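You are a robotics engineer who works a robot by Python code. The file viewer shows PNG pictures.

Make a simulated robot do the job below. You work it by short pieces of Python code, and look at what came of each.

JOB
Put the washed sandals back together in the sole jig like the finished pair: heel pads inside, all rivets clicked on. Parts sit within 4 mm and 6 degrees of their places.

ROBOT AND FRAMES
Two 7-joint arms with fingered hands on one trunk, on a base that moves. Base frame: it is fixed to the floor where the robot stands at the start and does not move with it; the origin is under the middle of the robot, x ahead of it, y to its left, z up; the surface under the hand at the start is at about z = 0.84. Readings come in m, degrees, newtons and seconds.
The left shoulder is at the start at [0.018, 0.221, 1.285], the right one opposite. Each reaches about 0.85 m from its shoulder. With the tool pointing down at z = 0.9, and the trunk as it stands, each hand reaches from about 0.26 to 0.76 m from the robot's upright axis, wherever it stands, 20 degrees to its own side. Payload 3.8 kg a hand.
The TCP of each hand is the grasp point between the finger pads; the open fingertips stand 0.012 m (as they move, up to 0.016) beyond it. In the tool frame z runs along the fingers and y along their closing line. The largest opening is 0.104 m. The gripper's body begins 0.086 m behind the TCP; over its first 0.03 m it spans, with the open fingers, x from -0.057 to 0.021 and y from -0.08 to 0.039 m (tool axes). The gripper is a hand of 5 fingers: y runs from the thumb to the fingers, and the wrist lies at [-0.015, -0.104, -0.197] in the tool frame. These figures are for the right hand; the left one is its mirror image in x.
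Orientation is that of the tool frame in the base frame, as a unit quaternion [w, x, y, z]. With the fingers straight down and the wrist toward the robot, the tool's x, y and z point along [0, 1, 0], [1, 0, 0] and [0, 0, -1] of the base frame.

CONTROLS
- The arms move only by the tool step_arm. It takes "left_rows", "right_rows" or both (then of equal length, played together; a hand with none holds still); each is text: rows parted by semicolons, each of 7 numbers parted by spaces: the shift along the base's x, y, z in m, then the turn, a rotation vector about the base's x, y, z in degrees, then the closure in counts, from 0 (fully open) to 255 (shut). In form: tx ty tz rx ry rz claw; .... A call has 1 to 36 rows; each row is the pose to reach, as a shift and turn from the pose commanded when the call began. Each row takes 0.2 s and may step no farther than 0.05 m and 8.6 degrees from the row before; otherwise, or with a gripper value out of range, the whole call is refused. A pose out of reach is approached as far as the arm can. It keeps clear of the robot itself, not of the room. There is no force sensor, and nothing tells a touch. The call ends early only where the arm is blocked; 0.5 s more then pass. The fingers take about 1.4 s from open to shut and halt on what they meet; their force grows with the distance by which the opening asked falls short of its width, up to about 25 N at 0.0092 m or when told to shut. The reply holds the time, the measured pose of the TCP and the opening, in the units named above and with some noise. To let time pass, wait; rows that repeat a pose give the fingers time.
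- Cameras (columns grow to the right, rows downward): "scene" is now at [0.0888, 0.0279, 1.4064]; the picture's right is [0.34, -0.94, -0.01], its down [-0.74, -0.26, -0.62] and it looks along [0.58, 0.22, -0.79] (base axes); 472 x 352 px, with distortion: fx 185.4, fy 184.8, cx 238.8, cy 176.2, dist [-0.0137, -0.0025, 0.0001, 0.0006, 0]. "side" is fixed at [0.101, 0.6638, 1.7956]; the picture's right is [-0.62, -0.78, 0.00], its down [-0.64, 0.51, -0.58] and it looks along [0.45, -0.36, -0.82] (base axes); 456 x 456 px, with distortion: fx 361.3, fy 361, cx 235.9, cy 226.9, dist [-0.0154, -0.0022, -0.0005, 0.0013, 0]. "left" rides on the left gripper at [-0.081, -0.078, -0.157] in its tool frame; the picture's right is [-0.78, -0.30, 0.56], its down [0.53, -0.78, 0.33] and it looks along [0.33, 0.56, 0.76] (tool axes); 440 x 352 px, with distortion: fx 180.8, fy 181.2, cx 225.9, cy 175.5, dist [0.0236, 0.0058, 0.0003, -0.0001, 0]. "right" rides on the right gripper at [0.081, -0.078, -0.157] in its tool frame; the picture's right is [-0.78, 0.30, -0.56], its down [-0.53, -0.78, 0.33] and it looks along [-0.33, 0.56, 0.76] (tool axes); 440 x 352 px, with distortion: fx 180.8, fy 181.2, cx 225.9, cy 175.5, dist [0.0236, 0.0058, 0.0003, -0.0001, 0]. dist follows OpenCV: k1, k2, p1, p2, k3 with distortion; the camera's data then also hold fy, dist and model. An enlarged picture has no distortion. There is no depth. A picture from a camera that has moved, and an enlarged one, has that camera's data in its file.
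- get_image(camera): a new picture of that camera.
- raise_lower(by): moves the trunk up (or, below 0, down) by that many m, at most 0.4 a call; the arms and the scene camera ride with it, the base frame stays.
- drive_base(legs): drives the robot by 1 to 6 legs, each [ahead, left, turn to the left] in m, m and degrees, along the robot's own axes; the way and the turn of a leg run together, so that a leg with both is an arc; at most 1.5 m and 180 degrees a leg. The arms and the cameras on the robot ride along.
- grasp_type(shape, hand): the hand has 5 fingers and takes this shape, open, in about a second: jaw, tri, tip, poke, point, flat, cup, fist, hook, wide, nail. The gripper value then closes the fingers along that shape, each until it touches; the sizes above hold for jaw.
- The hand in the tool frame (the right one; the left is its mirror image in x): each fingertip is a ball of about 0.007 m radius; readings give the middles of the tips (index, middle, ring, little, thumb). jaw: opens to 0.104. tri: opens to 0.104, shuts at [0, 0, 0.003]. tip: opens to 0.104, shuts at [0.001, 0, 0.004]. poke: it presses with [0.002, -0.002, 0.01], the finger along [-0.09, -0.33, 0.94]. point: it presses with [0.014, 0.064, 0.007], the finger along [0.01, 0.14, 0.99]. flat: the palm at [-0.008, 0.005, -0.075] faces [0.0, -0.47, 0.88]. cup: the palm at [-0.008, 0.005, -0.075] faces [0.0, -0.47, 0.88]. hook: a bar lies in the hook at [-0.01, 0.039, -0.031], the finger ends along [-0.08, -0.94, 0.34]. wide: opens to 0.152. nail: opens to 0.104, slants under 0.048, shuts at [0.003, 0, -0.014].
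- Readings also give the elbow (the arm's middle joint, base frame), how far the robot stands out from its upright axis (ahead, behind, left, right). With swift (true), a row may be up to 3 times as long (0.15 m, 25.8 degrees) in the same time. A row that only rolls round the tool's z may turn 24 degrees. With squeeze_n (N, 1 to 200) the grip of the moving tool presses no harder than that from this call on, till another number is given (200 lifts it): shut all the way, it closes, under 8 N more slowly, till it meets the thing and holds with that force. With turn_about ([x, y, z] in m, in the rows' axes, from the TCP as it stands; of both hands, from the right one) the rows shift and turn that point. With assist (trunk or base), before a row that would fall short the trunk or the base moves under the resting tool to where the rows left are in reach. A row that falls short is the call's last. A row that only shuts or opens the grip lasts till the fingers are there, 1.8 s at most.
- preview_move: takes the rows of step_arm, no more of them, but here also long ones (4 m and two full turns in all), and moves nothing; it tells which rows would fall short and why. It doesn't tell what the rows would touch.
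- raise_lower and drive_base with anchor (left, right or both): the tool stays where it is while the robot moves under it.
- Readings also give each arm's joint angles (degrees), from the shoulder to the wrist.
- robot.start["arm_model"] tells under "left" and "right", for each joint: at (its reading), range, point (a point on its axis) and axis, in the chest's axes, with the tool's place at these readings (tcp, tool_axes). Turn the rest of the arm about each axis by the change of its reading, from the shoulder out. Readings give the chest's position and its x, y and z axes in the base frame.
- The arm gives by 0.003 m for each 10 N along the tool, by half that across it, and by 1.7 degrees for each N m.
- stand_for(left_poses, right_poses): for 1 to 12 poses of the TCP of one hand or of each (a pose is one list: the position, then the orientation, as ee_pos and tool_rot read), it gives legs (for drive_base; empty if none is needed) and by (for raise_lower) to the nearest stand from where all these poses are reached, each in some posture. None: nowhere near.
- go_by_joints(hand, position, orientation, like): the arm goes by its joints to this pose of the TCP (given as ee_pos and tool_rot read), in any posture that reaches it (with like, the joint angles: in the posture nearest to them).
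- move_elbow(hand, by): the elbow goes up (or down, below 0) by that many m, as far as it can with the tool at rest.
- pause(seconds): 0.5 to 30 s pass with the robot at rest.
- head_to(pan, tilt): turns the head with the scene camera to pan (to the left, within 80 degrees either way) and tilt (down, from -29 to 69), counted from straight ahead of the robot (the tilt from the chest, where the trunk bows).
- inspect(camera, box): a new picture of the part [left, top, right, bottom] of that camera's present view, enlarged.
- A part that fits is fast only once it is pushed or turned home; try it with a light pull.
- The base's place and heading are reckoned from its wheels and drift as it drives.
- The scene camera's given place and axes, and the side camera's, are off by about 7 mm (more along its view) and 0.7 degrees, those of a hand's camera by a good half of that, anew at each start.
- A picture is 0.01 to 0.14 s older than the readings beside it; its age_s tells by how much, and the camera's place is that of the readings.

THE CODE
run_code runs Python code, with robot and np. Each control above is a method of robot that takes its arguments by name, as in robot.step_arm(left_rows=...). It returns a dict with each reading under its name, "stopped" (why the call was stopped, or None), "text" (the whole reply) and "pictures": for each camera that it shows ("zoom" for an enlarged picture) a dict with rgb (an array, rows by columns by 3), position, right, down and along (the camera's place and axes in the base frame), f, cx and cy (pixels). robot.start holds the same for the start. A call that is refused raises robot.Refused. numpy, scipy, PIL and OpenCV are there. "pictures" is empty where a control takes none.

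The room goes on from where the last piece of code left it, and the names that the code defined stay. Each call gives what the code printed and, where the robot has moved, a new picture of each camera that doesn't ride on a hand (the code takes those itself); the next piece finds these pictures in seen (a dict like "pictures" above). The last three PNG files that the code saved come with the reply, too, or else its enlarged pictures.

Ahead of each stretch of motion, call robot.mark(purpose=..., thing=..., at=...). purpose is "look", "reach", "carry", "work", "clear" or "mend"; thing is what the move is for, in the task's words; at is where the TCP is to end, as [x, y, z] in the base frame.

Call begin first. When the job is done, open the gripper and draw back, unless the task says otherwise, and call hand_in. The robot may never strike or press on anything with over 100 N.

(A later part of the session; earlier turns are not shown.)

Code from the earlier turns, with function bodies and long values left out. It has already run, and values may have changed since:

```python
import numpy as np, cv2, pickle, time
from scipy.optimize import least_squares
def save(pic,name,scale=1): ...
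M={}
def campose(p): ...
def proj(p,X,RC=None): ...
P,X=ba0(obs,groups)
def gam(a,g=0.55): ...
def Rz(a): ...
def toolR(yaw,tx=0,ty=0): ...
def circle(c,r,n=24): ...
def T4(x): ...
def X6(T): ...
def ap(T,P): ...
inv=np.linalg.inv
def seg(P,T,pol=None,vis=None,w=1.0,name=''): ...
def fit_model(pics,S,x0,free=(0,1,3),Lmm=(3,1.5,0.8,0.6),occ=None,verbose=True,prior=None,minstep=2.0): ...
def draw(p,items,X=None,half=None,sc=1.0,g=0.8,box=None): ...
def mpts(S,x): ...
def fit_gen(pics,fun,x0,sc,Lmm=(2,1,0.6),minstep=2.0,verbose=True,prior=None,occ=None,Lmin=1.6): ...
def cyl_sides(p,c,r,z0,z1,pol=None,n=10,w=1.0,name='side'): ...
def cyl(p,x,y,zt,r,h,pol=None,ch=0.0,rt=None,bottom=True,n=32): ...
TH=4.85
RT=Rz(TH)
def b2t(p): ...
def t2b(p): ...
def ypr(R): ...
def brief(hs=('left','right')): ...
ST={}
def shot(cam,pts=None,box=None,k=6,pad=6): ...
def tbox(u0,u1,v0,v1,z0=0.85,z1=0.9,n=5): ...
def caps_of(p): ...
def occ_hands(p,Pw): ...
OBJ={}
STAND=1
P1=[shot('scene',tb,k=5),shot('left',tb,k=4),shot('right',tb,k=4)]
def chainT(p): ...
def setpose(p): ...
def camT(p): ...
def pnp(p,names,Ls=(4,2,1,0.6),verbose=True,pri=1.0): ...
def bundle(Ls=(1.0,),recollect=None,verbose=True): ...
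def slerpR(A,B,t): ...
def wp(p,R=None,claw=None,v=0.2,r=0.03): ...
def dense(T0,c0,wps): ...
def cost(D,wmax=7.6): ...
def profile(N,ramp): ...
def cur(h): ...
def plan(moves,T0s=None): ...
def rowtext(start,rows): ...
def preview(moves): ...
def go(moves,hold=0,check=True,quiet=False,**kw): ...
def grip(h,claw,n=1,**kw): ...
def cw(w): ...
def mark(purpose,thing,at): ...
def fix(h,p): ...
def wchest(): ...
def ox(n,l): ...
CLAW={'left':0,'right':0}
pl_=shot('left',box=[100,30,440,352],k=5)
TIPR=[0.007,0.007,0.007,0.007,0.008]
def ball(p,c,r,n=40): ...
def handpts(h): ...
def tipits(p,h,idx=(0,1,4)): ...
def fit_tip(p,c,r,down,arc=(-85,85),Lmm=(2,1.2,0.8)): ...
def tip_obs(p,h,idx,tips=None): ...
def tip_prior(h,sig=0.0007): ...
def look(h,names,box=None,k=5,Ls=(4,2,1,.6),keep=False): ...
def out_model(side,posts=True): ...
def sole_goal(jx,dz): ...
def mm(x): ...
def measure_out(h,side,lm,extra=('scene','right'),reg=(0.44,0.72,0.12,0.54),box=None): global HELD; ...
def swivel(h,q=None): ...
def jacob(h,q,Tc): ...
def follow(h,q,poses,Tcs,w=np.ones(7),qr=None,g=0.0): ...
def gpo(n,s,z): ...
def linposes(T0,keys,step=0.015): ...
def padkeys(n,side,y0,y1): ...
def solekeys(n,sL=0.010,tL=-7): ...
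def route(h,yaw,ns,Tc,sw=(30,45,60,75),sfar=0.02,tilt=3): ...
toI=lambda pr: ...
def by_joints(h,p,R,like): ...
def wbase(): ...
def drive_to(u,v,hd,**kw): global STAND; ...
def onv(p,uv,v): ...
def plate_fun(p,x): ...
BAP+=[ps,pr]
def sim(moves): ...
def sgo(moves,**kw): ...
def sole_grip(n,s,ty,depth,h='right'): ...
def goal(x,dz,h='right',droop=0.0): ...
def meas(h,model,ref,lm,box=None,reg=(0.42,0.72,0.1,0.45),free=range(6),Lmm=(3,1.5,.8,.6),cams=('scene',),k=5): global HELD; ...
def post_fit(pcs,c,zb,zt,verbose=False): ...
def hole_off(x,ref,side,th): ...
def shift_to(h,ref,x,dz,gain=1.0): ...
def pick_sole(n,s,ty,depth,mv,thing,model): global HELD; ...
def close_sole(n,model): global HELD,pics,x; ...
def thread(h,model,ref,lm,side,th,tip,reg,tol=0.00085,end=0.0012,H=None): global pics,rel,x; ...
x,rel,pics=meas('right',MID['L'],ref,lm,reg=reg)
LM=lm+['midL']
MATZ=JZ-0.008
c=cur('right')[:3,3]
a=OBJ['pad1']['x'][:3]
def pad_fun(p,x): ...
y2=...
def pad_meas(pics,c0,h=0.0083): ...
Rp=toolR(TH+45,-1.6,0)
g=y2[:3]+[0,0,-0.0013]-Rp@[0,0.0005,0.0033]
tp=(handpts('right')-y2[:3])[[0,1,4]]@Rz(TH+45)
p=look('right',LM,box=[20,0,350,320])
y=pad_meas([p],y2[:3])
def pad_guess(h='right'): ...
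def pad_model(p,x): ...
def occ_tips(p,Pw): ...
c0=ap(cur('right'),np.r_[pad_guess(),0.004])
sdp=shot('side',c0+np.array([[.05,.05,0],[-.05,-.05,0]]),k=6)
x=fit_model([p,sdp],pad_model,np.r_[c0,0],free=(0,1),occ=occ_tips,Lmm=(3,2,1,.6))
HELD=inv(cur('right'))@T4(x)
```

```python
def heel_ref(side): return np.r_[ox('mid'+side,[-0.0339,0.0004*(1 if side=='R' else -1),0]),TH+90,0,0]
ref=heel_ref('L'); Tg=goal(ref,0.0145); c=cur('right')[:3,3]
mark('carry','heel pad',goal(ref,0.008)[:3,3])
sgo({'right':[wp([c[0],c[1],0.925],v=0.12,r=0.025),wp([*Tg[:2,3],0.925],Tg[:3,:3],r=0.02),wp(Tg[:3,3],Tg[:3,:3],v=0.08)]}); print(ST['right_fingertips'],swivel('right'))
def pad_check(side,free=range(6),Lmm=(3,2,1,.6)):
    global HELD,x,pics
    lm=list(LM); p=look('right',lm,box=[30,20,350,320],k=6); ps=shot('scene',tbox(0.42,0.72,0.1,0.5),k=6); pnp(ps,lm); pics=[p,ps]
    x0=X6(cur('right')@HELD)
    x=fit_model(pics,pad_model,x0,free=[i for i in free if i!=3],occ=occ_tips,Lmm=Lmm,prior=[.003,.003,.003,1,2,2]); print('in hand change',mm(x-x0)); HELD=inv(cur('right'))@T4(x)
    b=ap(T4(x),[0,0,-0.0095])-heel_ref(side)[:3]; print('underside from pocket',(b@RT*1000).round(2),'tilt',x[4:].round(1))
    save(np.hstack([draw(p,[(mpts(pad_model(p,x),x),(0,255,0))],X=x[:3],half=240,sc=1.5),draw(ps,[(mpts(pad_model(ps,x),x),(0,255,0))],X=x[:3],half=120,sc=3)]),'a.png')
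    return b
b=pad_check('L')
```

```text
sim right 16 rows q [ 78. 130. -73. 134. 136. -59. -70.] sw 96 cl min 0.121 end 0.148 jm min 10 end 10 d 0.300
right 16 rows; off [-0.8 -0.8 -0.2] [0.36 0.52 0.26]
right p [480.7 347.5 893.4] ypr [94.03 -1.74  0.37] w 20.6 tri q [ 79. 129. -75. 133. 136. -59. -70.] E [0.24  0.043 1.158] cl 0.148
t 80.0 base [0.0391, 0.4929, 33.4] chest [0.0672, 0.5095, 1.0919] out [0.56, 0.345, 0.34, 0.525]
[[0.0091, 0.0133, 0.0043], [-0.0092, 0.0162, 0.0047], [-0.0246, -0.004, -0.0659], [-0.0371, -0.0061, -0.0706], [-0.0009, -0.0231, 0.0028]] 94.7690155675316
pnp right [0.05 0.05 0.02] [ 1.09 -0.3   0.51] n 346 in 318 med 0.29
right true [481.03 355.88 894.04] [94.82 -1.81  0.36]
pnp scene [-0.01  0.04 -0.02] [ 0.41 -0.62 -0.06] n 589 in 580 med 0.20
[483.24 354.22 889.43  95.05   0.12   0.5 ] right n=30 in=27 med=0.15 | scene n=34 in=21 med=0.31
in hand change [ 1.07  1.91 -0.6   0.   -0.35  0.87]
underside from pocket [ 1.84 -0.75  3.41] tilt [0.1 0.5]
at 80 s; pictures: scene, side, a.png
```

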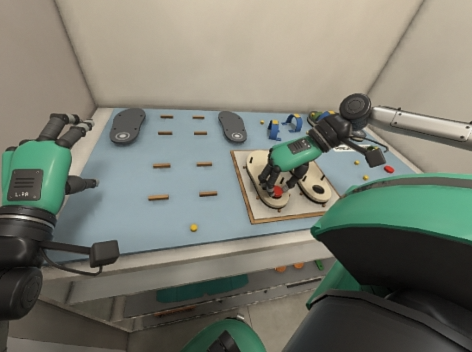

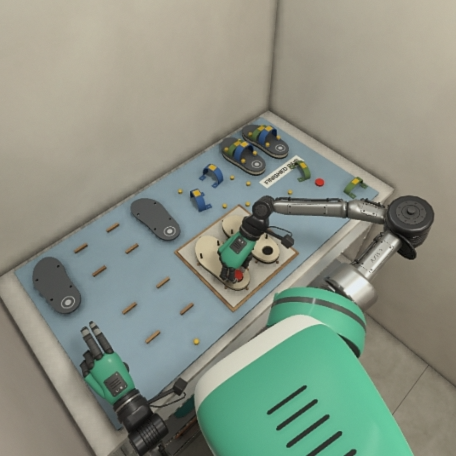

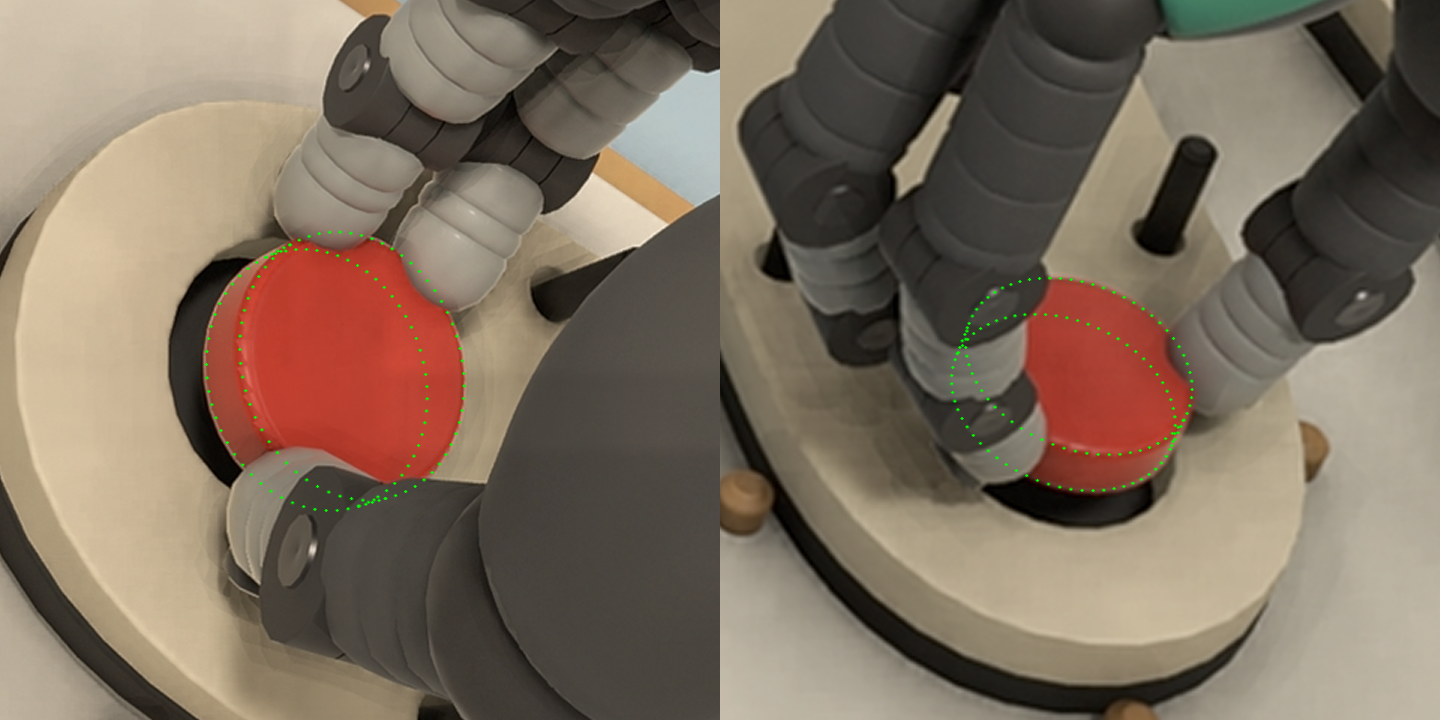

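```python
c=cur('right')[:3,3]; pa=c-b+[0,0,0.0015]
go({'right':[wp(pa,v=0.02)]})
b=pad_check('L'); print('tips above sole',((handpts('right')[:,2]-OBJ['midL']['x'][2]-TIPR)*1000).round(1))
```

```text
right 2 rows; off [-0.   0.3 -0.5] [-0.05 -0.08  0.02]
right p [478.8 348.4 891. ] ypr [94.05 -1.69  0.29] w 20.6 tri q [ 79. 130. -75. 134. 135. -59. -70.] E [0.238 0.043 1.154] cl 0.146
t 80.8 base [0.0391, 0.4929, 33.4] chest [0.0672, 0.5096, 1.0919] out [0.56, 0.345, 0.34, 0.523]
pnp right [0.05 0.09 0.05] [ 0.79 -0.5   0.54] n 342 in 320 med 0.25
right true [478.89 356.59 891.76] [94.8  -1.79  0.27]
pnp scene [-0.02  0.05 -0.02] [ 0.39 -0.6  -0.04] n 567 in 557 med 0.21
[478.95 353.6  887.01  95.03  -8.7   -4.13] right n=35 in=15 med=1.12 | scene n=35 in=26 med=0.33
in hand change [-2.16 -1.32 -0.14  0.   -8.73 -4.65]
underside from pocket [-1.04 -0.23  1.12] tilt [-8.7 -4.1]
tips above sole [ 4.4  4.  73.9 79.2  3.7]
at 81 s; pictures: scene, side, a.png
```

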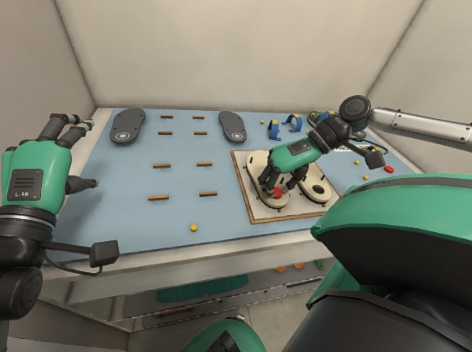

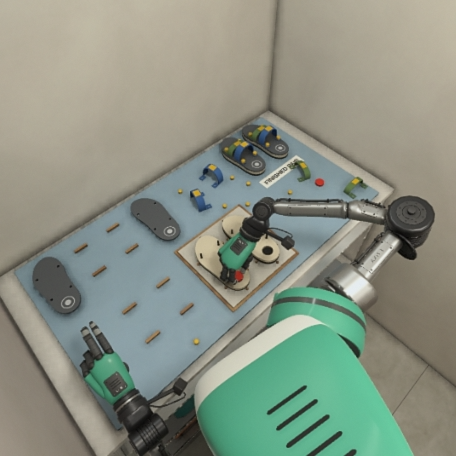

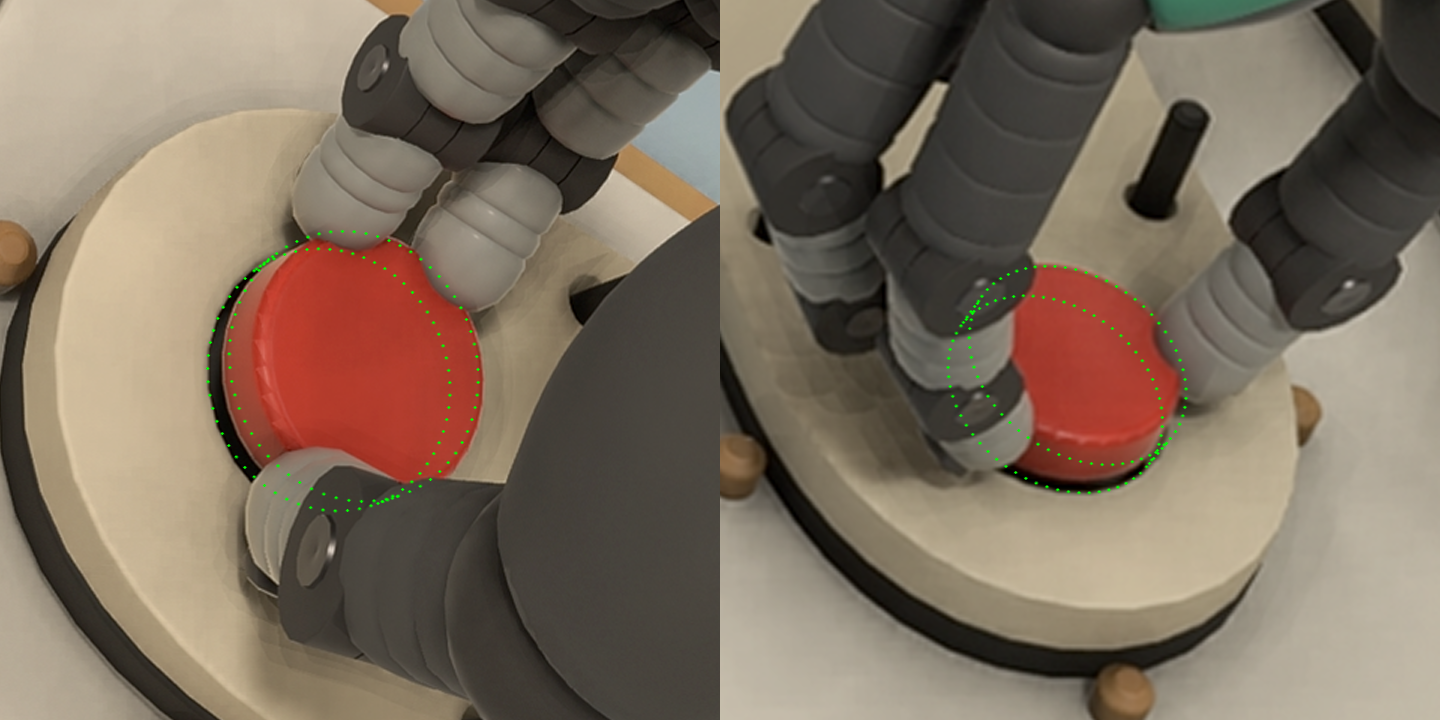

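```python
c=cur('right')[:3,3]
go({'right':[wp(c+[0.0001,-0.0001,-0.0036],v=0.02)]})
p=look('right',LM,box=[30,20,350,320],k=5); print('tips above sole',((handpts('right')[:,2]-OBJ['midL']['x'][2]-TIPR)*1000).round(1))
a1=draw(p,[],X=heel_ref('L')[:3],half=200,sc=1.6)
mark('clear','heel pad',c+[0,0,0.04])
grip('right',cw(0.046))
p=look('right',LM,box=[30,20,350,320],k=5); ps=shot('scene',tbox(0.42,0.72,0.1,0.5),k=6); pnp(ps,LM)
save(np.hstack([a1,draw(p,[],X=heel_ref('L')[:3],half=200,sc=1.6),draw(ps,[],X=heel_ref('L')[:3],half=100,sc=3.2)]),'a.png')
```

```text
right 2 rows; off [-1.   0.5  3.3] [-0.25 -0.29 -0.09]
right p [477.9 348.8 890.7] ypr [93.96 -1.41  0.02] w 19.5 tri q [ 78. 129. -75. 134. 135. -58. -70.] E [0.239 0.042 1.157] cl 0.146
t 81.6 base [0.0391, 0.4929, 33.4] chest [0.0667, 0.5096, 1.092] out [0.559, 0.345, 0.34, 0.523]
pnp right [ 0.12 -0.02  0.03] [ 2.12 -0.44 -0.64] n 336 in 316 med 0.28
right true [478.96 357.07 890.12] [94.8  -1.5   0.09]
tips above sole [ 2.7  2.3 72.3 77.2  2. ]
right w 50.4 [[9.2, 29.6, 3.5], [-8.4, 30.1, 3.7], [-25.2, -6.4, -55.9], [-36.2, -7.2, -62.6], [0.5, -36.6, 1.9]]
pnp right [ 0.06 -0.06  0.08] [1.25 0.08 1.09] n 339 in 258 med 0.44
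right true [478.42 357.99 890.05] [94.83 -1.38  0.25]
pnp scene [-0.03  0.07  0.  ] [ 0.7  -0.41 -0.04] n 540 in 532 med 0.20
at 83 s; pictures: scene, side, a.png
```

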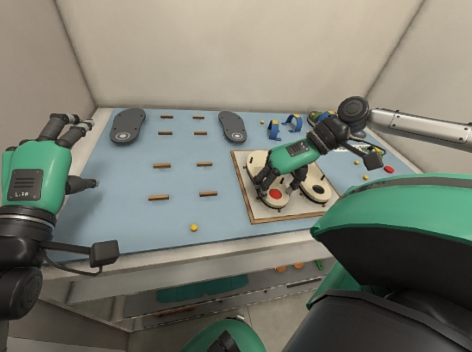

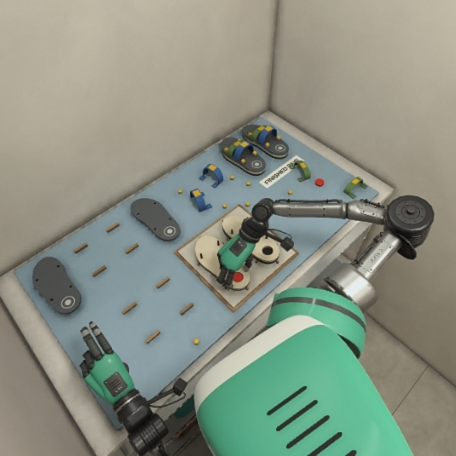

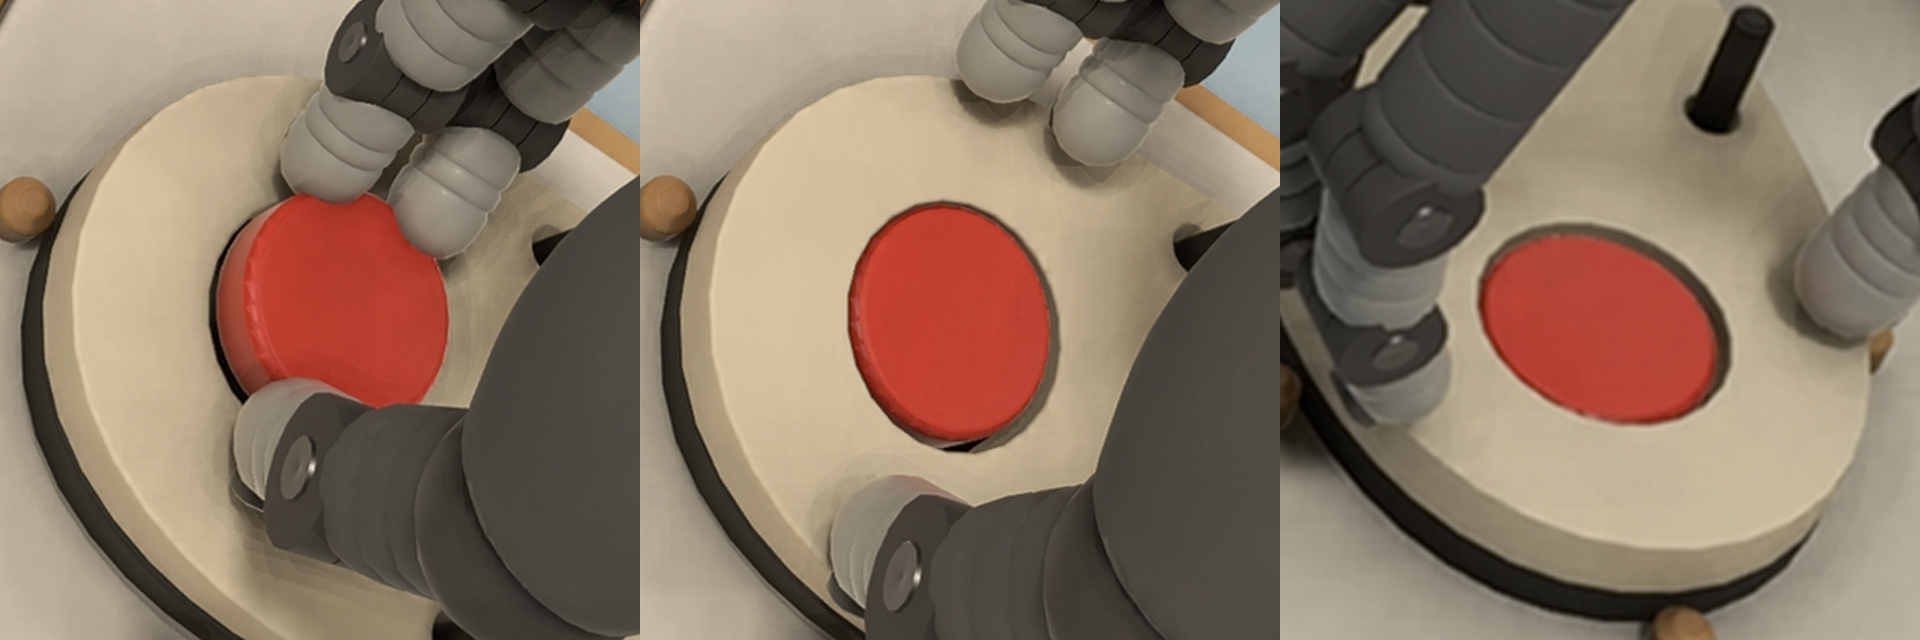

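```python
OBJ['midL']['S']=[s for s in OBJ['midL']['S'] if s['name']=='out']; OBJ['midR']['S']=[s for s in OBJ['midR']['S'] if s['name']!='hole']
pp1=[q for q in BAP if q['cam']=='right'][-1]
def plane_view(p,T,ar,zr,res=0.00015):
    aa=np.arange(ar[0],ar[1],res); zz=np.arange(zr[1],zr[0],-res); G=np.stack([np.zeros((len(zz),len(aa))),*np.meshgrid(aa,zz)],-1)
    uv=proj(p,ap(T,G)).astype(np.float32); im=gam(cv2.remap(p['rgb'],uv[...,0],uv[...,1],cv2.INTER_CUBIC),0.75).copy()
    for a_ in np.arange(-0.04,0.041,0.01): cv2.line(im,(int((a_-ar[0])/res),0),(int((a_-ar[0])/res),len(zz)),(255,0,0),1)
    for z_ in np.arange(0,0.06,0.01): cv2.line(im,(0,int((zr[1]-z_)/res)),(len(aa),int((zr[1]-z_)/res)),(255,0,0),1)
    return im
# strap frame: x toward the tabs, y along the span, origin under the crown
SD={'b1':OBJ['b1p']['x'][3]-90,'b2':OBJ['b2p']['x'][3]+90,'g1':OBJ['g1p']['x'][3]+90,'g2':OBJ['g2p']['x'][3]+90}
ST0={n:np.r_[OBJ[n+'p']['x'][:2],MATZ,SD[n],0,0] for n in SD}
for n in SD: print(n,b2t(ST0[n][:3]),ST0[n][3]-TH,[ap(inv(T4(ST0[n])),X[k]+[-0.001,-0.003,0.003]).round(4) for k in X if k[:2]==n and k[2]!='p'])
a=plane_view(pp1,T4(ST0['b1'])@T4([0.012,0,0]),(-0.05,0.05),(-0.005,0.06)); b=plane_view(M['scene0'],T4(ST0['g2'])@T4([0.010,0,0]),(-0.05,0.05),(-0.005,0.06))
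pl3=[q for q in BAP if q['cam']=='left'][-1]
c=plane_view(pl_,T4(ST0['b2'])@T4([0.012,0,0]),(-0.05,0.05),(-0.005,0.06)); d=plane_view(pl3,T4(ST0['g1'])@T4([0.010,0,0]),(-0.05,0.05),(-0.005,0.06))
save(np.vstack([np.hstack([a,b]),np.hstack([c,d])]),'a.png')
def top_view(p,T,z,res=0.00015):
    aa=np.arange(0.05,-0.05,-res); bb=np.arange(0.045,-0.02,-res); A,B=np.meshgrid(aa,bb); G=np.stack([B,A,np.full(A.shape,z)],-1)
    uv=proj(p,ap(T,G)).astype(np.float32); im=gam(cv2.remap(p['rgb'],uv[...,0],uv[...,1],cv2.INTER_CUBIC),0.75).copy()
    for a_ in np.arange(-0.04,0.041,0.01): cv2.line(im,(int((0.05-a_)/res),0),(int((0.05-a_)/res),len(bb)),(255,0,0),1)
    for b_ in np.arange(-0.01,0.045,0.01): cv2.line(im,(0,int((0.045-b_)/res)),(len(aa),int((0.045-b_)/res)),(255,0,0),1)
    return im
save(np.vstack([np.hstack([top_view(P1[2],T4(ST0['b1']),0.002),top_view(M['scene0'],T4(ST0['g2']),0.002)]),np.hstack([top_view(P1[2],T4(ST0['b2']),0.002),top_view(M['right0'],T4(ST0['g1']),0.002)])]),'b.png')
```

```text
b1 [0.8133 0.2079 0.8503] -105.4987305901886 [array([0.0254, 0.0316, 0.0021]), array([ 0.0251, -0.0276,  0.0021])]
b2 [0.8674 0.0934 0.8503] 99.30159241085956 [array([ 0.0252, -0.0318,  0.002 ]), array([0.0254, 0.0274, 0.0022])]
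g1 [ 0.6694 -0.1601  0.8503] 69.76302295712783 [array([ 0.023 , -0.0349,  0.0021]), array([0.0231, 0.0319, 0.0021])]
g2 [ 0.4969 -0.2309  0.8503] 179.68491927225875 [array([ 0.0238, -0.0319,  0.0022]), array([0.0238, 0.0351, 0.0021])]
at 83 s; pictures: a.png, b.png
```

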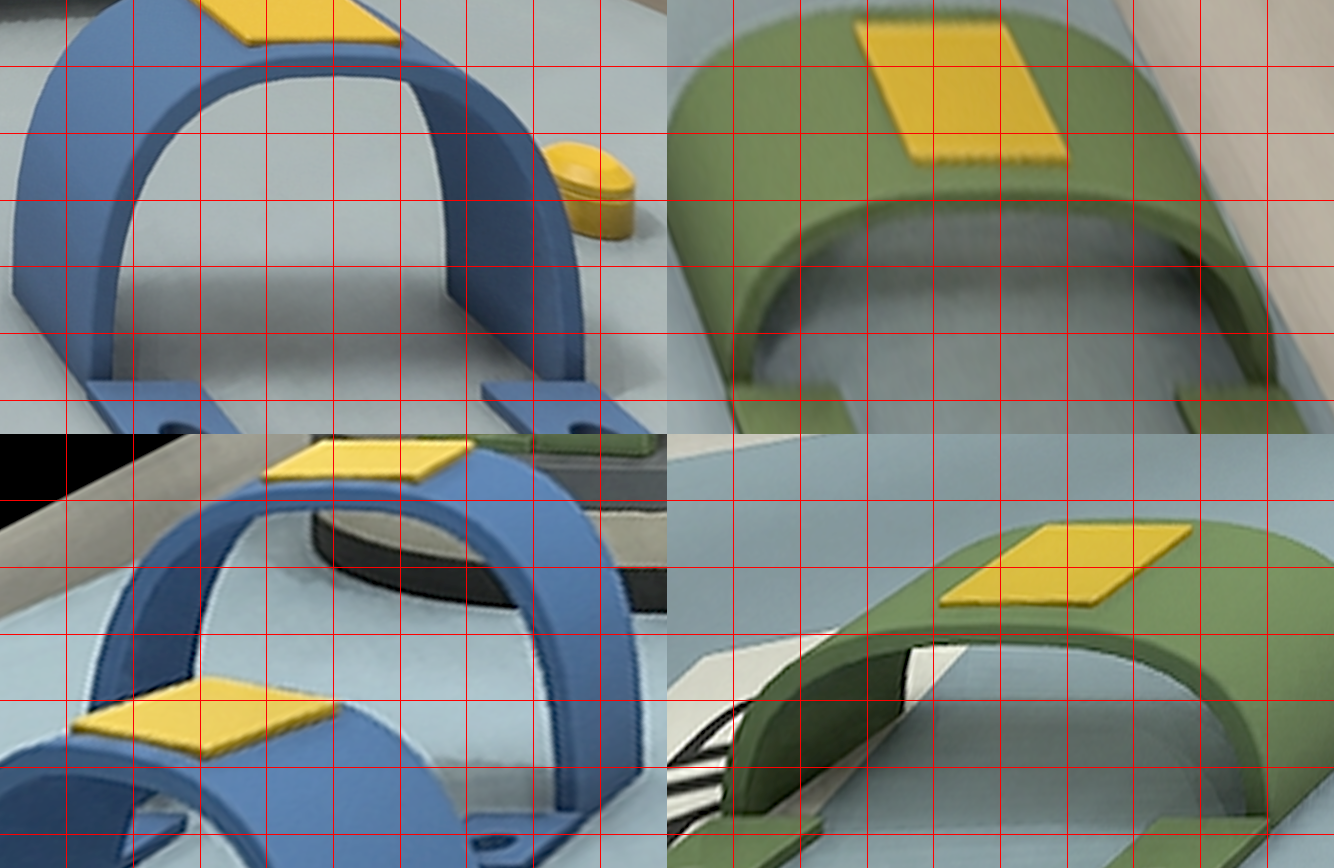

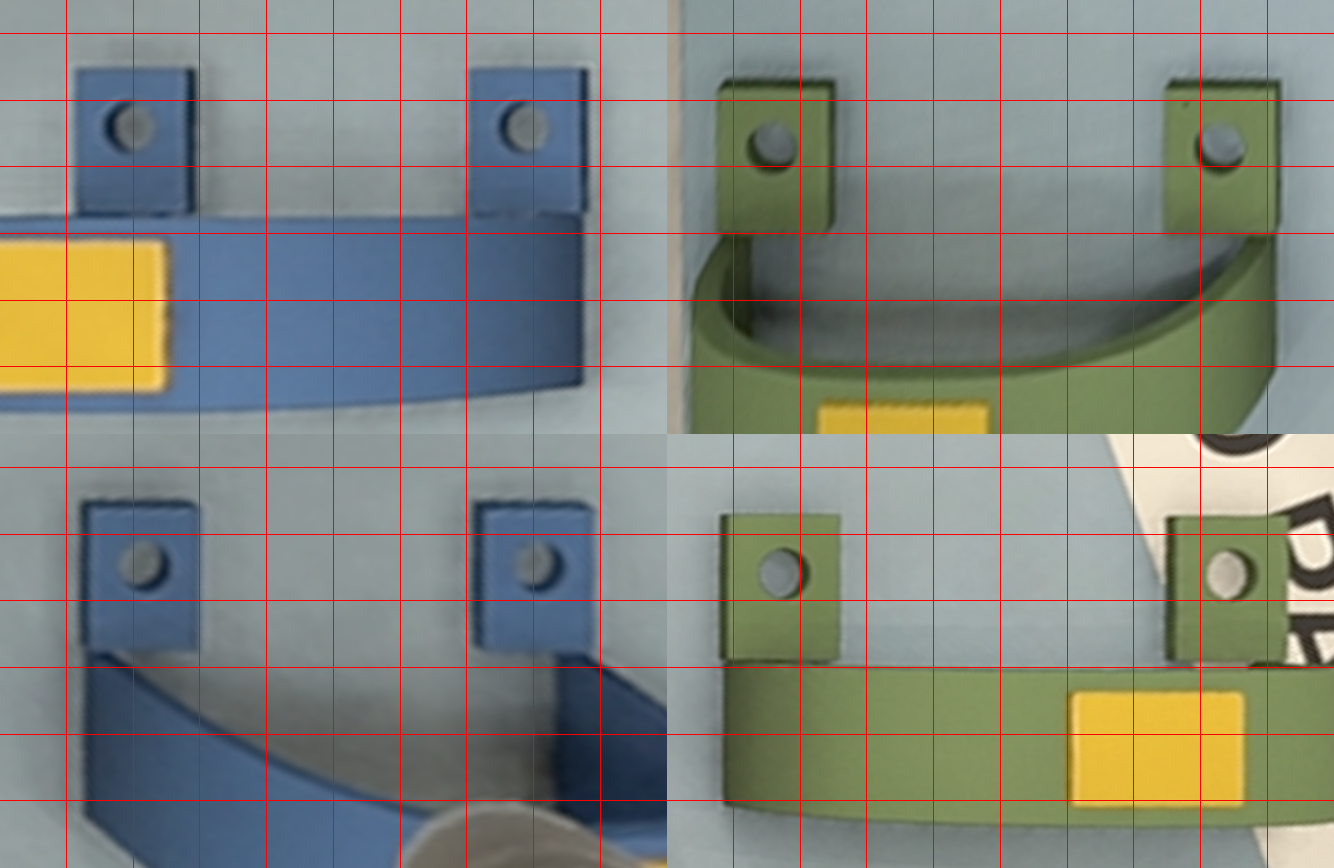

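```python
c=cur('right')[:3,3]; a=OBJ['pad2']['x'][:3]; Rp=toolR(TH-30,-1.6,0)
mark('reach','heel pad',a+[0,0,0.003])
mv={'right':[wp([c[0],c[1],0.93],v=0.15,r=0.022),wp([a[0]-0.004,a[1],0.93],Rp,cw(0.046),r=0.03),wp([a[0],a[1],a[2]+0.024],Rp,v=0.12)]}
sim(mv); preview(mv)
```

```text
sim right 21 rows q [ 59. 134. -92.  81. 132. -25.  -7.] sw 122 cl min 0.135 end 0.135 jm min 0 end 13 d 0.510
21 rows: every row is in reach
at 83 s; pictures: scene, side
```

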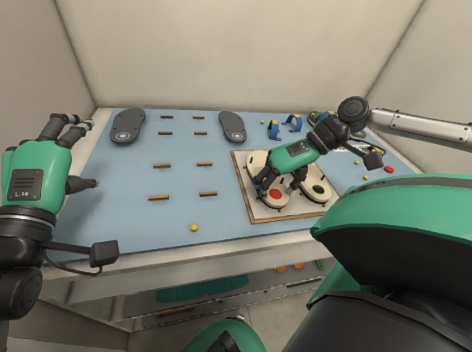

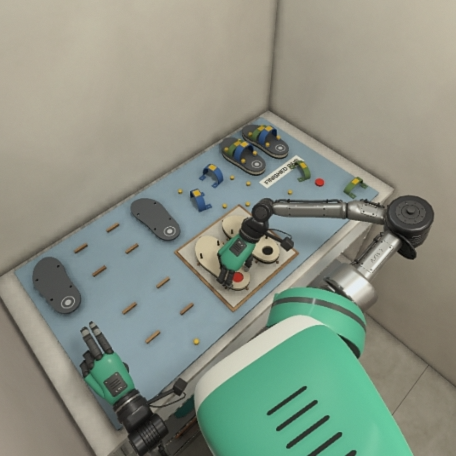

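```python
mv={'right':[wp([c[0],c[1],0.93],v=0.15,r=0.022),wp(t2b([0.59,0.1,0.935]),toolR(TH+45,-1.6,0),r=0.08),wp([a[0]-0.004,a[1],0.93],Rp,cw(0.046),r=0.03),wp([a[0],a[1],a[2]+0.024],Rp,v=0.12)]}
sgo(mv); print(ST['right_fingertips'],swivel('right'))
p=look('right',LM,box=[20,0,350,320],keep=True)
x=fit_model([p,M['right0'],M['scene0']],pad_model,np.r_[a,0],free=(0,1,2),occ=occ_tips,Lmm=(2,1,.6)); y2=x[:3].copy(); print(a)
print(((handpts('right')-y2)@Rz(TH-30)*1000).round(1))
save(draw(p,tipits(p,'right')+[(mpts(pad_model(p,x),x),(0,255,0))],sc=0.7),'a.png')
```

```text
sim right 21 rows q [ 55. 134. -92.  81. 140. -24. -11.] sw 127 cl min 0.135 end 0.135 jm min 4 end 13 d 0.510
right 21 rows; off [ 1.5 -1.5 -2.5] [-0.07  0.14 -0.02]
right p [ 596.3 -122.6  881.3] ypr [-25.96  -1.62  -0.11] w 46.5 tri q [ 60. 134. -92.  81. 132. -26.  -6.] E [0.245 0.06  1.203] cl 0.123
t 87.9 base [0.0391, 0.4929, 33.4] chest [0.0669, 0.5099, 1.0909] out [0.56, 0.345, 0.34, 0.883]
[[0.0092, 0.0296, 0.0035], [-0.0084, 0.0301, 0.0037], [-0.0256, -0.0073, -0.0553], [-0.0358, -0.0078, -0.0628], [-0.0001, -0.0308, 0.0023]] 121.88128294774054
pnp right [ 0.06 -0.03 -0.06] [-0.71  1.59  0.05] n 240 in 240 med 0.17
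right true [ 601.46 -110.79  881.38] [-25.08  -1.63  -0.11]
[ 601.71 -110.54  860.56    0.      0.      0.  ] right n=64 in=63 med=0.18 | right n=68 in=68 med=0.18 | scene n=70 in=70 med=0.06
[ 0.6014 -0.1108  0.8603]
[[ 29.6   8.9  18.1]
 [ 30.1  -8.7  18. ]
 [ -9.  -25.8  75.9]
 [ -9.7 -36.   83.4]
 [-30.8  -0.5  17.6]]
at 88 s; pictures: scene, side, a.png
```

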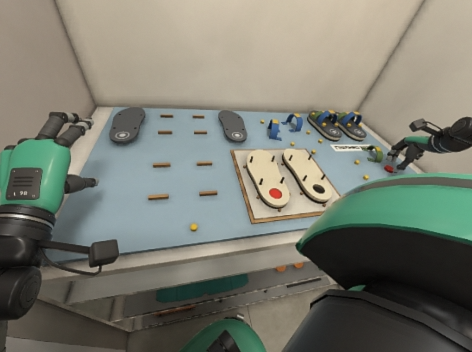

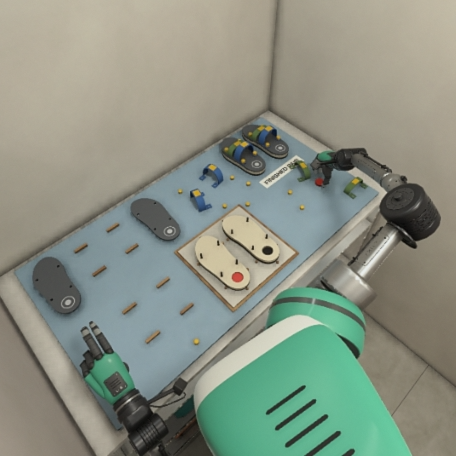

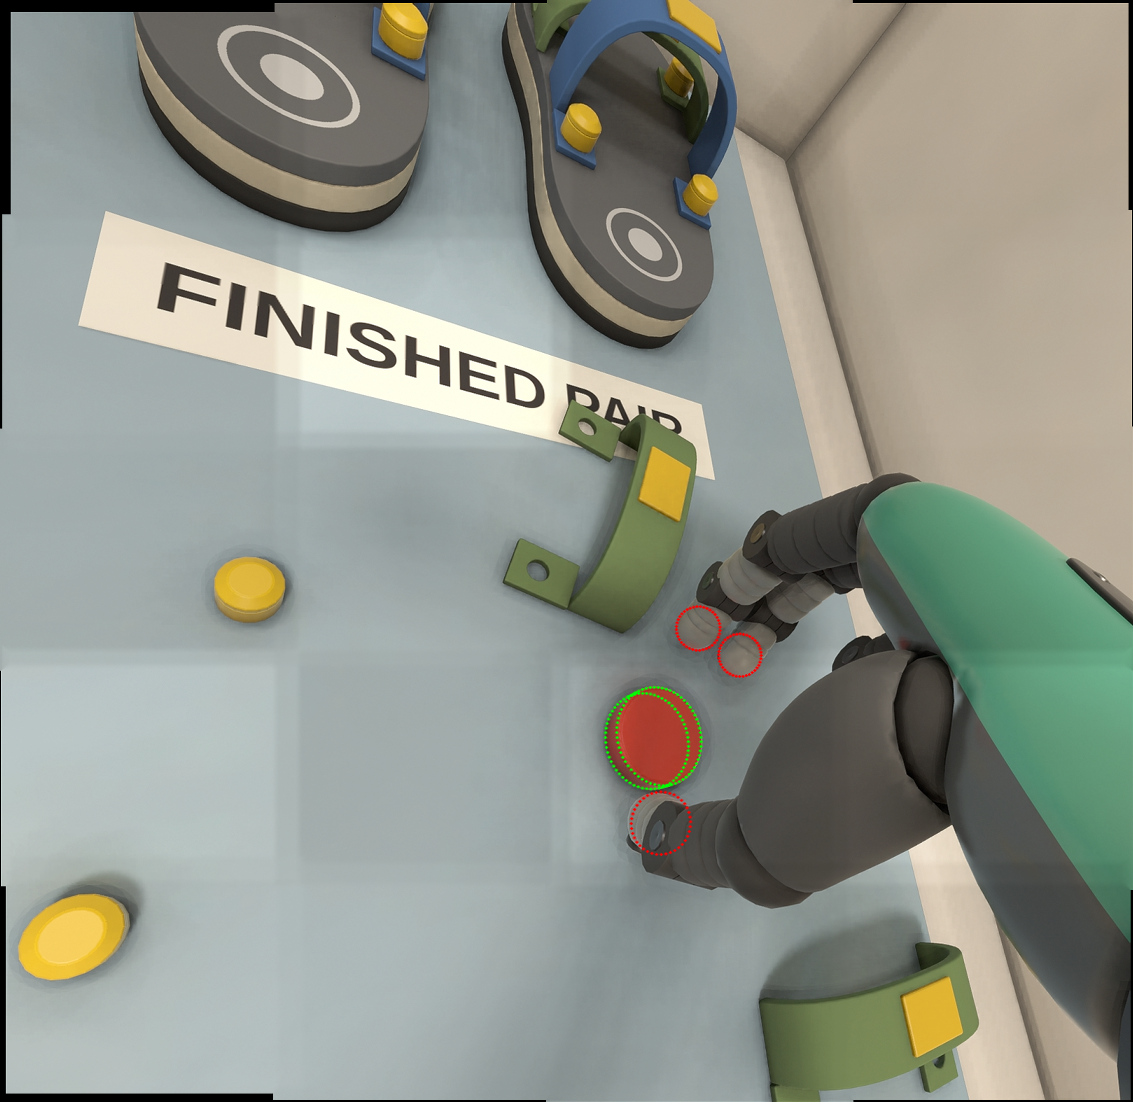

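```python
pg2=p
g=y2+[0,0,-0.0007]-Rp@[0,-0.001,0.0033]
go({'right':[wp(g,Rp,v=0.06)]})
p=look('right',LM,box=[20,0,350,320])
tp=(handpts('right')-y2)[[0,1,4]]@Rz(TH-30); print('tips',(tp*1000).round(1))
assert -0.0028<tp[:,2].mean()<0.0008
grip('right',255,squeeze_n=10)
p=look('right',LM,box=[20,0,350,320])
c0=ap(cur('right'),np.r_[pad_guess(),0.004]); c0[2]=y2[2]
x=fit_model([p],pad_model,np.r_[c0,0],free=(0,1),occ=occ_tips,Lmm=(3,2,1,.6)); print(c0)
print('tips',((handpts('right')-x[:3])[[0,1,4]]@Rz(TH-30)*1000).round(1))
x[3]=TH-30; HELD=inv(cur('right'))@T4(x)
save(draw(p,[(mpts(pad_model(p,x),x),(0,255,0))],X=x[:3],half=200,sc=1.5),'a.png')
```

```text
right 4 rows; off [-0.8  0.3  0.4] [-0.05  0.17  0.11]
right p [ 596.5 -122.4  863.5] ypr [-25.91  -1.45  -0.12] w 46.4 tri q [ 61. 132. -94.  80. 131. -24.  -6.] E [0.249 0.059 1.196] cl 0.123
t 89.0 base [0.0392, 0.4929, 33.4] chest [0.0666, 0.5102, 1.0909] out [0.56, 0.345, 0.34, 0.884]
pnp right [0.18 0.04 0.02] [0.05 1.34 1.37] n 202 in 200 med 0.19
right true [ 602.86 -110.96  865.06] [-25.05  -1.62  -0.1 ]
tips [[ 30.9   9.4   1.8]
 [ 31.4  -8.2   1.7]
 [-29.5  -0.1   1.3]]
Traceback (most recent call last):
  File "code80", line 7, in <module>
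    assert -0.0028<tp[:,2].mean()<0.0008
           ^^^^^^^^^^^^^^^^^^^^^^^^^^^^^
AssertionError
at 89 s; pictures: scene, side, 1645_zoom.png, 1646_zoom.png, 1647_zoom.png
```

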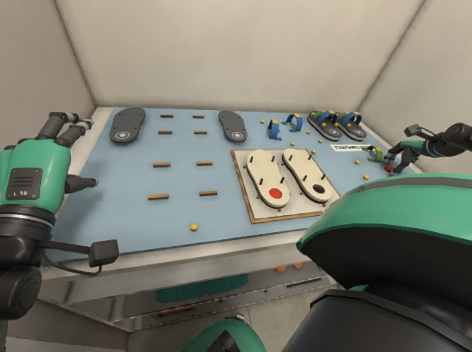

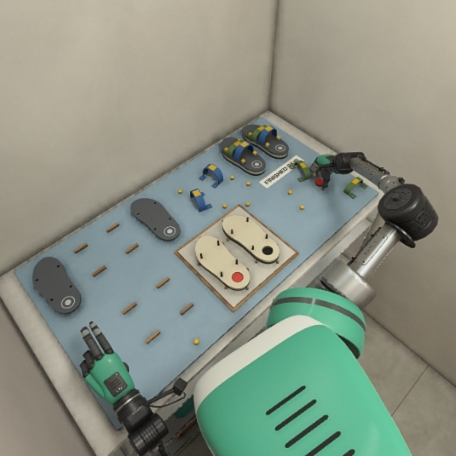

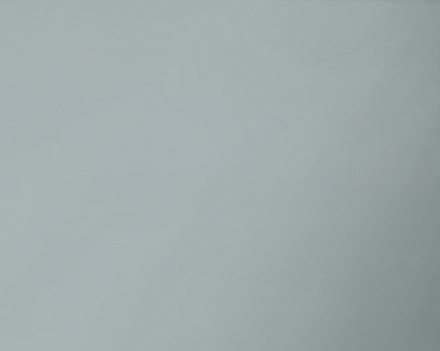

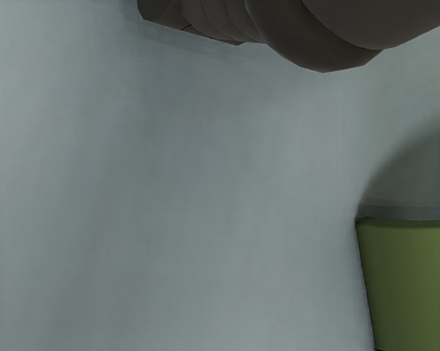

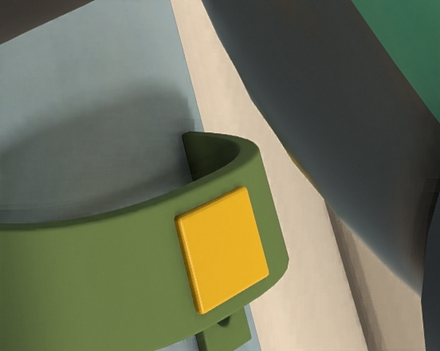

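```python
c=cur('right')[:3,3]
go({'right':[wp(c+[0,0,-0.0023],v=0.03)]})
p=look('right',LM+['pad2'],box=[20,0,350,320])
tp=(handpts('right')-y2)[[0,1,4]]@Rz(TH-30); print('tips',(tp*1000).round(1))
assert -0.0028<tp[:,2].mean()<0.0008
grip('right',255,squeeze_n=10)
p=look('right',LM,box=[20,0,350,320])
c0=ap(cur('right'),np.r_[pad_guess(),0.004]); c0[2]=y2[2]
x=fit_model([p],pad_model,np.r_[c0,0],free=(0,1),occ=occ_tips,Lmm=(3,2,1,.6)); print(c0)
print('tips',((handpts('right')-x[:3])[[0,1,4]]@Rz(TH-30)*1000).round(1))
x[3]=TH-30; HELD=inv(cur('right'))@T4(x)
save(draw(p,[(mpts(pad_model(p,x),x),(0,255,0))],X=x[:3],half=200,sc=1.5),'a.png')
```

```text
right 2 rows; off [-0.3  0.6  1.6] [-0.04  0.01 -0.12]
right p [ 596.3 -121.8  862.8] ypr [-26.04  -1.46  -0.17] w 47.5 tri q [ 61. 132. -94.  80. 131. -24.  -6.] E [0.249 0.059 1.196] cl 0.123
t 89.8 base [0.0392, 0.4929, 33.4] chest [0.0675, 0.5102, 1.0884] out [0.56, 0.345, 0.34, 0.883]
pnp right [ 0.14 -0.03 -0.07] [-0.78  0.98  1.12] n 224 in 214 med 0.22
right true [ 601.62 -110.57  863.94] [-25.1   -1.52  -0.14]
tips [[ 29.6   9.2   0.6]
 [ 30.1  -8.4   0.5]
 [-31.1  -0.2   0.9]]
right w 21.9 [[8.8, 13.0, 4.4], [-9.5, 15.8, 3.1], [-24.5, -7.3, -56.3], [-36.7, -9.0, -61.9], [0.6, -26.1, 2.5]]
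pnp right [-0.01  0.08  0.03] [ 0.14 -0.26  1.42] n 199 in 199 med 0.20
right true [ 601.1  -110.29  864.73] [-25.08  -1.48  -0.11]
[ 596.95 -110.02  860.56    0.      0.      0.  ] right n=39 in=37 med=0.18
[ 0.5955 -0.1115  0.8606]
tips [[ 17.   10.3   0.1]
 [ 19.8  -8.    1.5]
 [-22.2   2.1   1. ]]
at 91 s; pictures: scene, side, a.png
```

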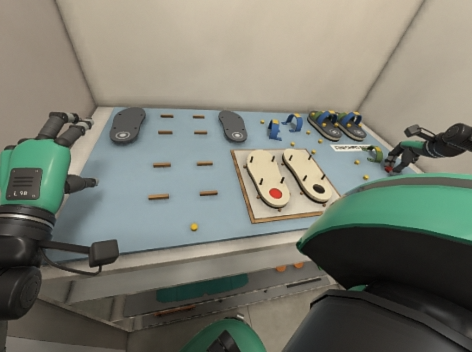

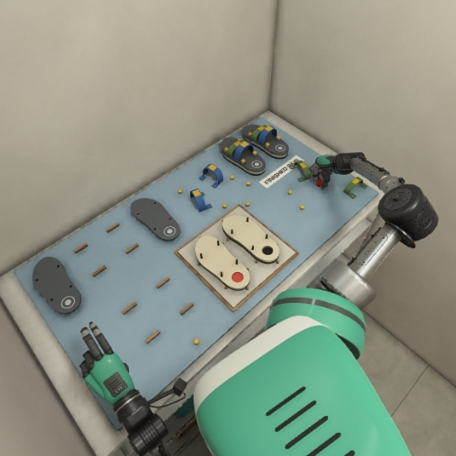

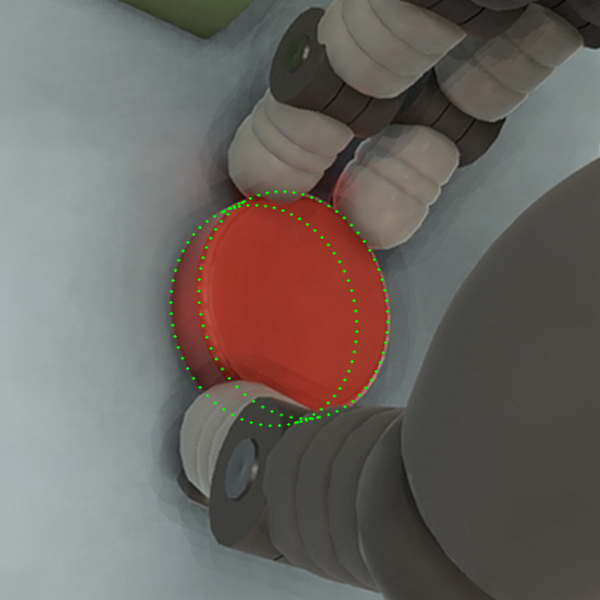

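```python
import glob,os
for f in sorted(glob.glob('/workdir/lib*.py'),key=lambda s:int(''.join(c for c in os.path.basename(s) if c.isdigit()) or 0)):
    print(f,os.path.getsize(f))
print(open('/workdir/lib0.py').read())
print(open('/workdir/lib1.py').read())
```

```text
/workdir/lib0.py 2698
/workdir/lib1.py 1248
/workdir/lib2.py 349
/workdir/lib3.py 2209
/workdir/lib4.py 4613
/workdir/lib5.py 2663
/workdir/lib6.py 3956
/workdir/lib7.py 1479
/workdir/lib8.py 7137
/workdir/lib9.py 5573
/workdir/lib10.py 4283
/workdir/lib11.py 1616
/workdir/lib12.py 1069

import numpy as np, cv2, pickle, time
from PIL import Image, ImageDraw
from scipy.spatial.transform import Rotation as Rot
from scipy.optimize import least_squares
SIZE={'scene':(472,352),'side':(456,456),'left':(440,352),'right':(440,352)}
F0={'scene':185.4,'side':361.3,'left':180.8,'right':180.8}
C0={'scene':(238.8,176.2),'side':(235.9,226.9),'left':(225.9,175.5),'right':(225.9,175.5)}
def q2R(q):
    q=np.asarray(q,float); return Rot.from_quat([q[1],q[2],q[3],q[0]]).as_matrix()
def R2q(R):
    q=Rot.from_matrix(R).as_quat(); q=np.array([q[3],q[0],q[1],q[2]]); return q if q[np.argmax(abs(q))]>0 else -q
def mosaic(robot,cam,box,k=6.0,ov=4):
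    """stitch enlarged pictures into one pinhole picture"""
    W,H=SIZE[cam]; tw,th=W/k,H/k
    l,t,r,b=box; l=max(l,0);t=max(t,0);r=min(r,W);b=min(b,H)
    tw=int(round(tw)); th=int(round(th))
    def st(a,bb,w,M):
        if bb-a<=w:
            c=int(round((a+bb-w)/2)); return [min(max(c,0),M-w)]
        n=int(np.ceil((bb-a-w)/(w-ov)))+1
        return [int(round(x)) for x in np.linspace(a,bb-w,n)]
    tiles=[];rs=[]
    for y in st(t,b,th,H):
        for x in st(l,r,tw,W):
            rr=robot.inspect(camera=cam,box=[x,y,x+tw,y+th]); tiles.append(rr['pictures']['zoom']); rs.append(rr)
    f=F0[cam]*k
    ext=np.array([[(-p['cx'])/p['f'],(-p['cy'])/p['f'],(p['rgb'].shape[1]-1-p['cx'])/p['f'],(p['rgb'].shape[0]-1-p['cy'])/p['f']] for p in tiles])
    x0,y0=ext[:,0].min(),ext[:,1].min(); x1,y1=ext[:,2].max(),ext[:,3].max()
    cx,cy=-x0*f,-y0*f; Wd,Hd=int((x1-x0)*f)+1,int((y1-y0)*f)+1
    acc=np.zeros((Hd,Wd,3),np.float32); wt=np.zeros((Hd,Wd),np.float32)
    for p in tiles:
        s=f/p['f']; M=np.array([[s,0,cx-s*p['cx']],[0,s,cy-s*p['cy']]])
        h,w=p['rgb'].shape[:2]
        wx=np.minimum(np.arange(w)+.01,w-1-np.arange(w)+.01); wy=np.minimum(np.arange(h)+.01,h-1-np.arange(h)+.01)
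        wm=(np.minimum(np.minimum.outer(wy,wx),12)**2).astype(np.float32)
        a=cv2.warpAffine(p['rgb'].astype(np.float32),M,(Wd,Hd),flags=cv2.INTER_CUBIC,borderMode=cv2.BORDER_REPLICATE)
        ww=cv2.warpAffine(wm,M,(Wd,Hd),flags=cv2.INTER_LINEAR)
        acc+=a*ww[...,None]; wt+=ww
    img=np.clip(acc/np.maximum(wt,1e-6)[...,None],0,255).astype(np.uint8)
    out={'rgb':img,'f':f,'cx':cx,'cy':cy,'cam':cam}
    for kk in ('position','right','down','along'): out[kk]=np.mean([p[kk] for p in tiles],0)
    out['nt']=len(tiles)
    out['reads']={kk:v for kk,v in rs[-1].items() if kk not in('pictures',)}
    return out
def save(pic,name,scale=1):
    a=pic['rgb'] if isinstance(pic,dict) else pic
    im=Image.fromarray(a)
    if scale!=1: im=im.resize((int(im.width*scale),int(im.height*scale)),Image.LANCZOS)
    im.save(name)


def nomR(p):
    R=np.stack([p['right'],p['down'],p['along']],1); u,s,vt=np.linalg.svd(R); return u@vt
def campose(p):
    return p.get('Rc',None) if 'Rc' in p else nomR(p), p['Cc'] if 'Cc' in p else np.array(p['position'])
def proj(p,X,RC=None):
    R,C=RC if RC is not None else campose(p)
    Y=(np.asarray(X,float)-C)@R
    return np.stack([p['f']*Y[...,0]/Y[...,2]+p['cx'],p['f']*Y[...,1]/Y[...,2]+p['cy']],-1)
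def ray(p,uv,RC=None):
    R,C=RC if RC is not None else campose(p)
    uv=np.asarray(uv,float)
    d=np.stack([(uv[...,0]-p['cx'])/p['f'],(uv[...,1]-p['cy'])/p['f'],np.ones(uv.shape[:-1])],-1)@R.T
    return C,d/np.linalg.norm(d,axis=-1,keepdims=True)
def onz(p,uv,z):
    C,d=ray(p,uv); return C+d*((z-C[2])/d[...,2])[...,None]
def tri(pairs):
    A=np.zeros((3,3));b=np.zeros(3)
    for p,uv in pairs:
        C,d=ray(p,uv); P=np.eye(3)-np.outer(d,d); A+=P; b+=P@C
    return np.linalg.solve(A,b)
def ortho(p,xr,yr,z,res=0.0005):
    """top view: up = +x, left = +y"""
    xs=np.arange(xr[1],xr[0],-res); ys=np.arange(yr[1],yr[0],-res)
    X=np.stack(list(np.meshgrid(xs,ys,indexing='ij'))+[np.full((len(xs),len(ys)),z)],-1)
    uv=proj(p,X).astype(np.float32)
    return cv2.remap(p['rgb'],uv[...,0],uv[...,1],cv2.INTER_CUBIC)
at 91 s; pictures: none, as the robot has not moved
```

```python
import inspect as _ins
print(LM, STAND, CLAW); brief()
ref=heel_ref('R'); Tg=goal(ref,0.0145+0.0)
c=cur('right'); print(c[:3,3],Tg[:3,3],ypr(Tg[:3,:3]))
mv={'right':[wp(np.r_[c[:2,3],0.925],c[:3,:3],v=0.12,r=0.035),
             wp(t2b([0.59,0.06,0.935]),toolR(TH+45,-1.6),v=0.22,r=0.06),
             wp(np.r_[Tg[:2,3],0.935],Tg[:3,:3],v=0.2,r=0.025),
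             wp(Tg[:3,3],Tg[:3,:3],v=0.07)]}
print(sim(mv)); preview(mv)
```

```text
['insL', 'insR', 'b1p', 'b2p', 'g1p', 'g2p', 'f1p', 'f2p', 'logoF1', 'logoF2', 'label', 'plate', 'midR', 'midL'] 2 {'left': 22, 'right': 255}
left p [504.  730.8 975.9] ypr [  1.12 -62.1   -0.35] w 95.3 tri q [ 18.   8. -32. 129.  -2. -30.  11.] E [0.071 0.758 0.791] cl -0.015
right p [ 595.3 -119.9  863.2] ypr [-25.82  -1.43  -0.06] w 21.9 tri q [ 61. 132. -94.  80. 131. -24.  -6.] E [0.247 0.058 1.198] cl 0.123
t 91.5 base [0.0392, 0.4929, 33.4] chest [0.0671, 0.5105, 1.0884] out [0.56, 0.345, 0.34, 0.873]
[ 0.6011 -0.1103  0.8647] [0.4931 0.232  0.8955] [94.9171 -1.4796 -0.1138]
sim right 22 rows q [ 90. 136. -84. 117. 136. -78. -86.] sw 88 cl min 0.132 end 0.147 jm min 6 end 11 d 0.374
True
22 rows: every row is in reach
at 91 s; pictures: scene, side
```

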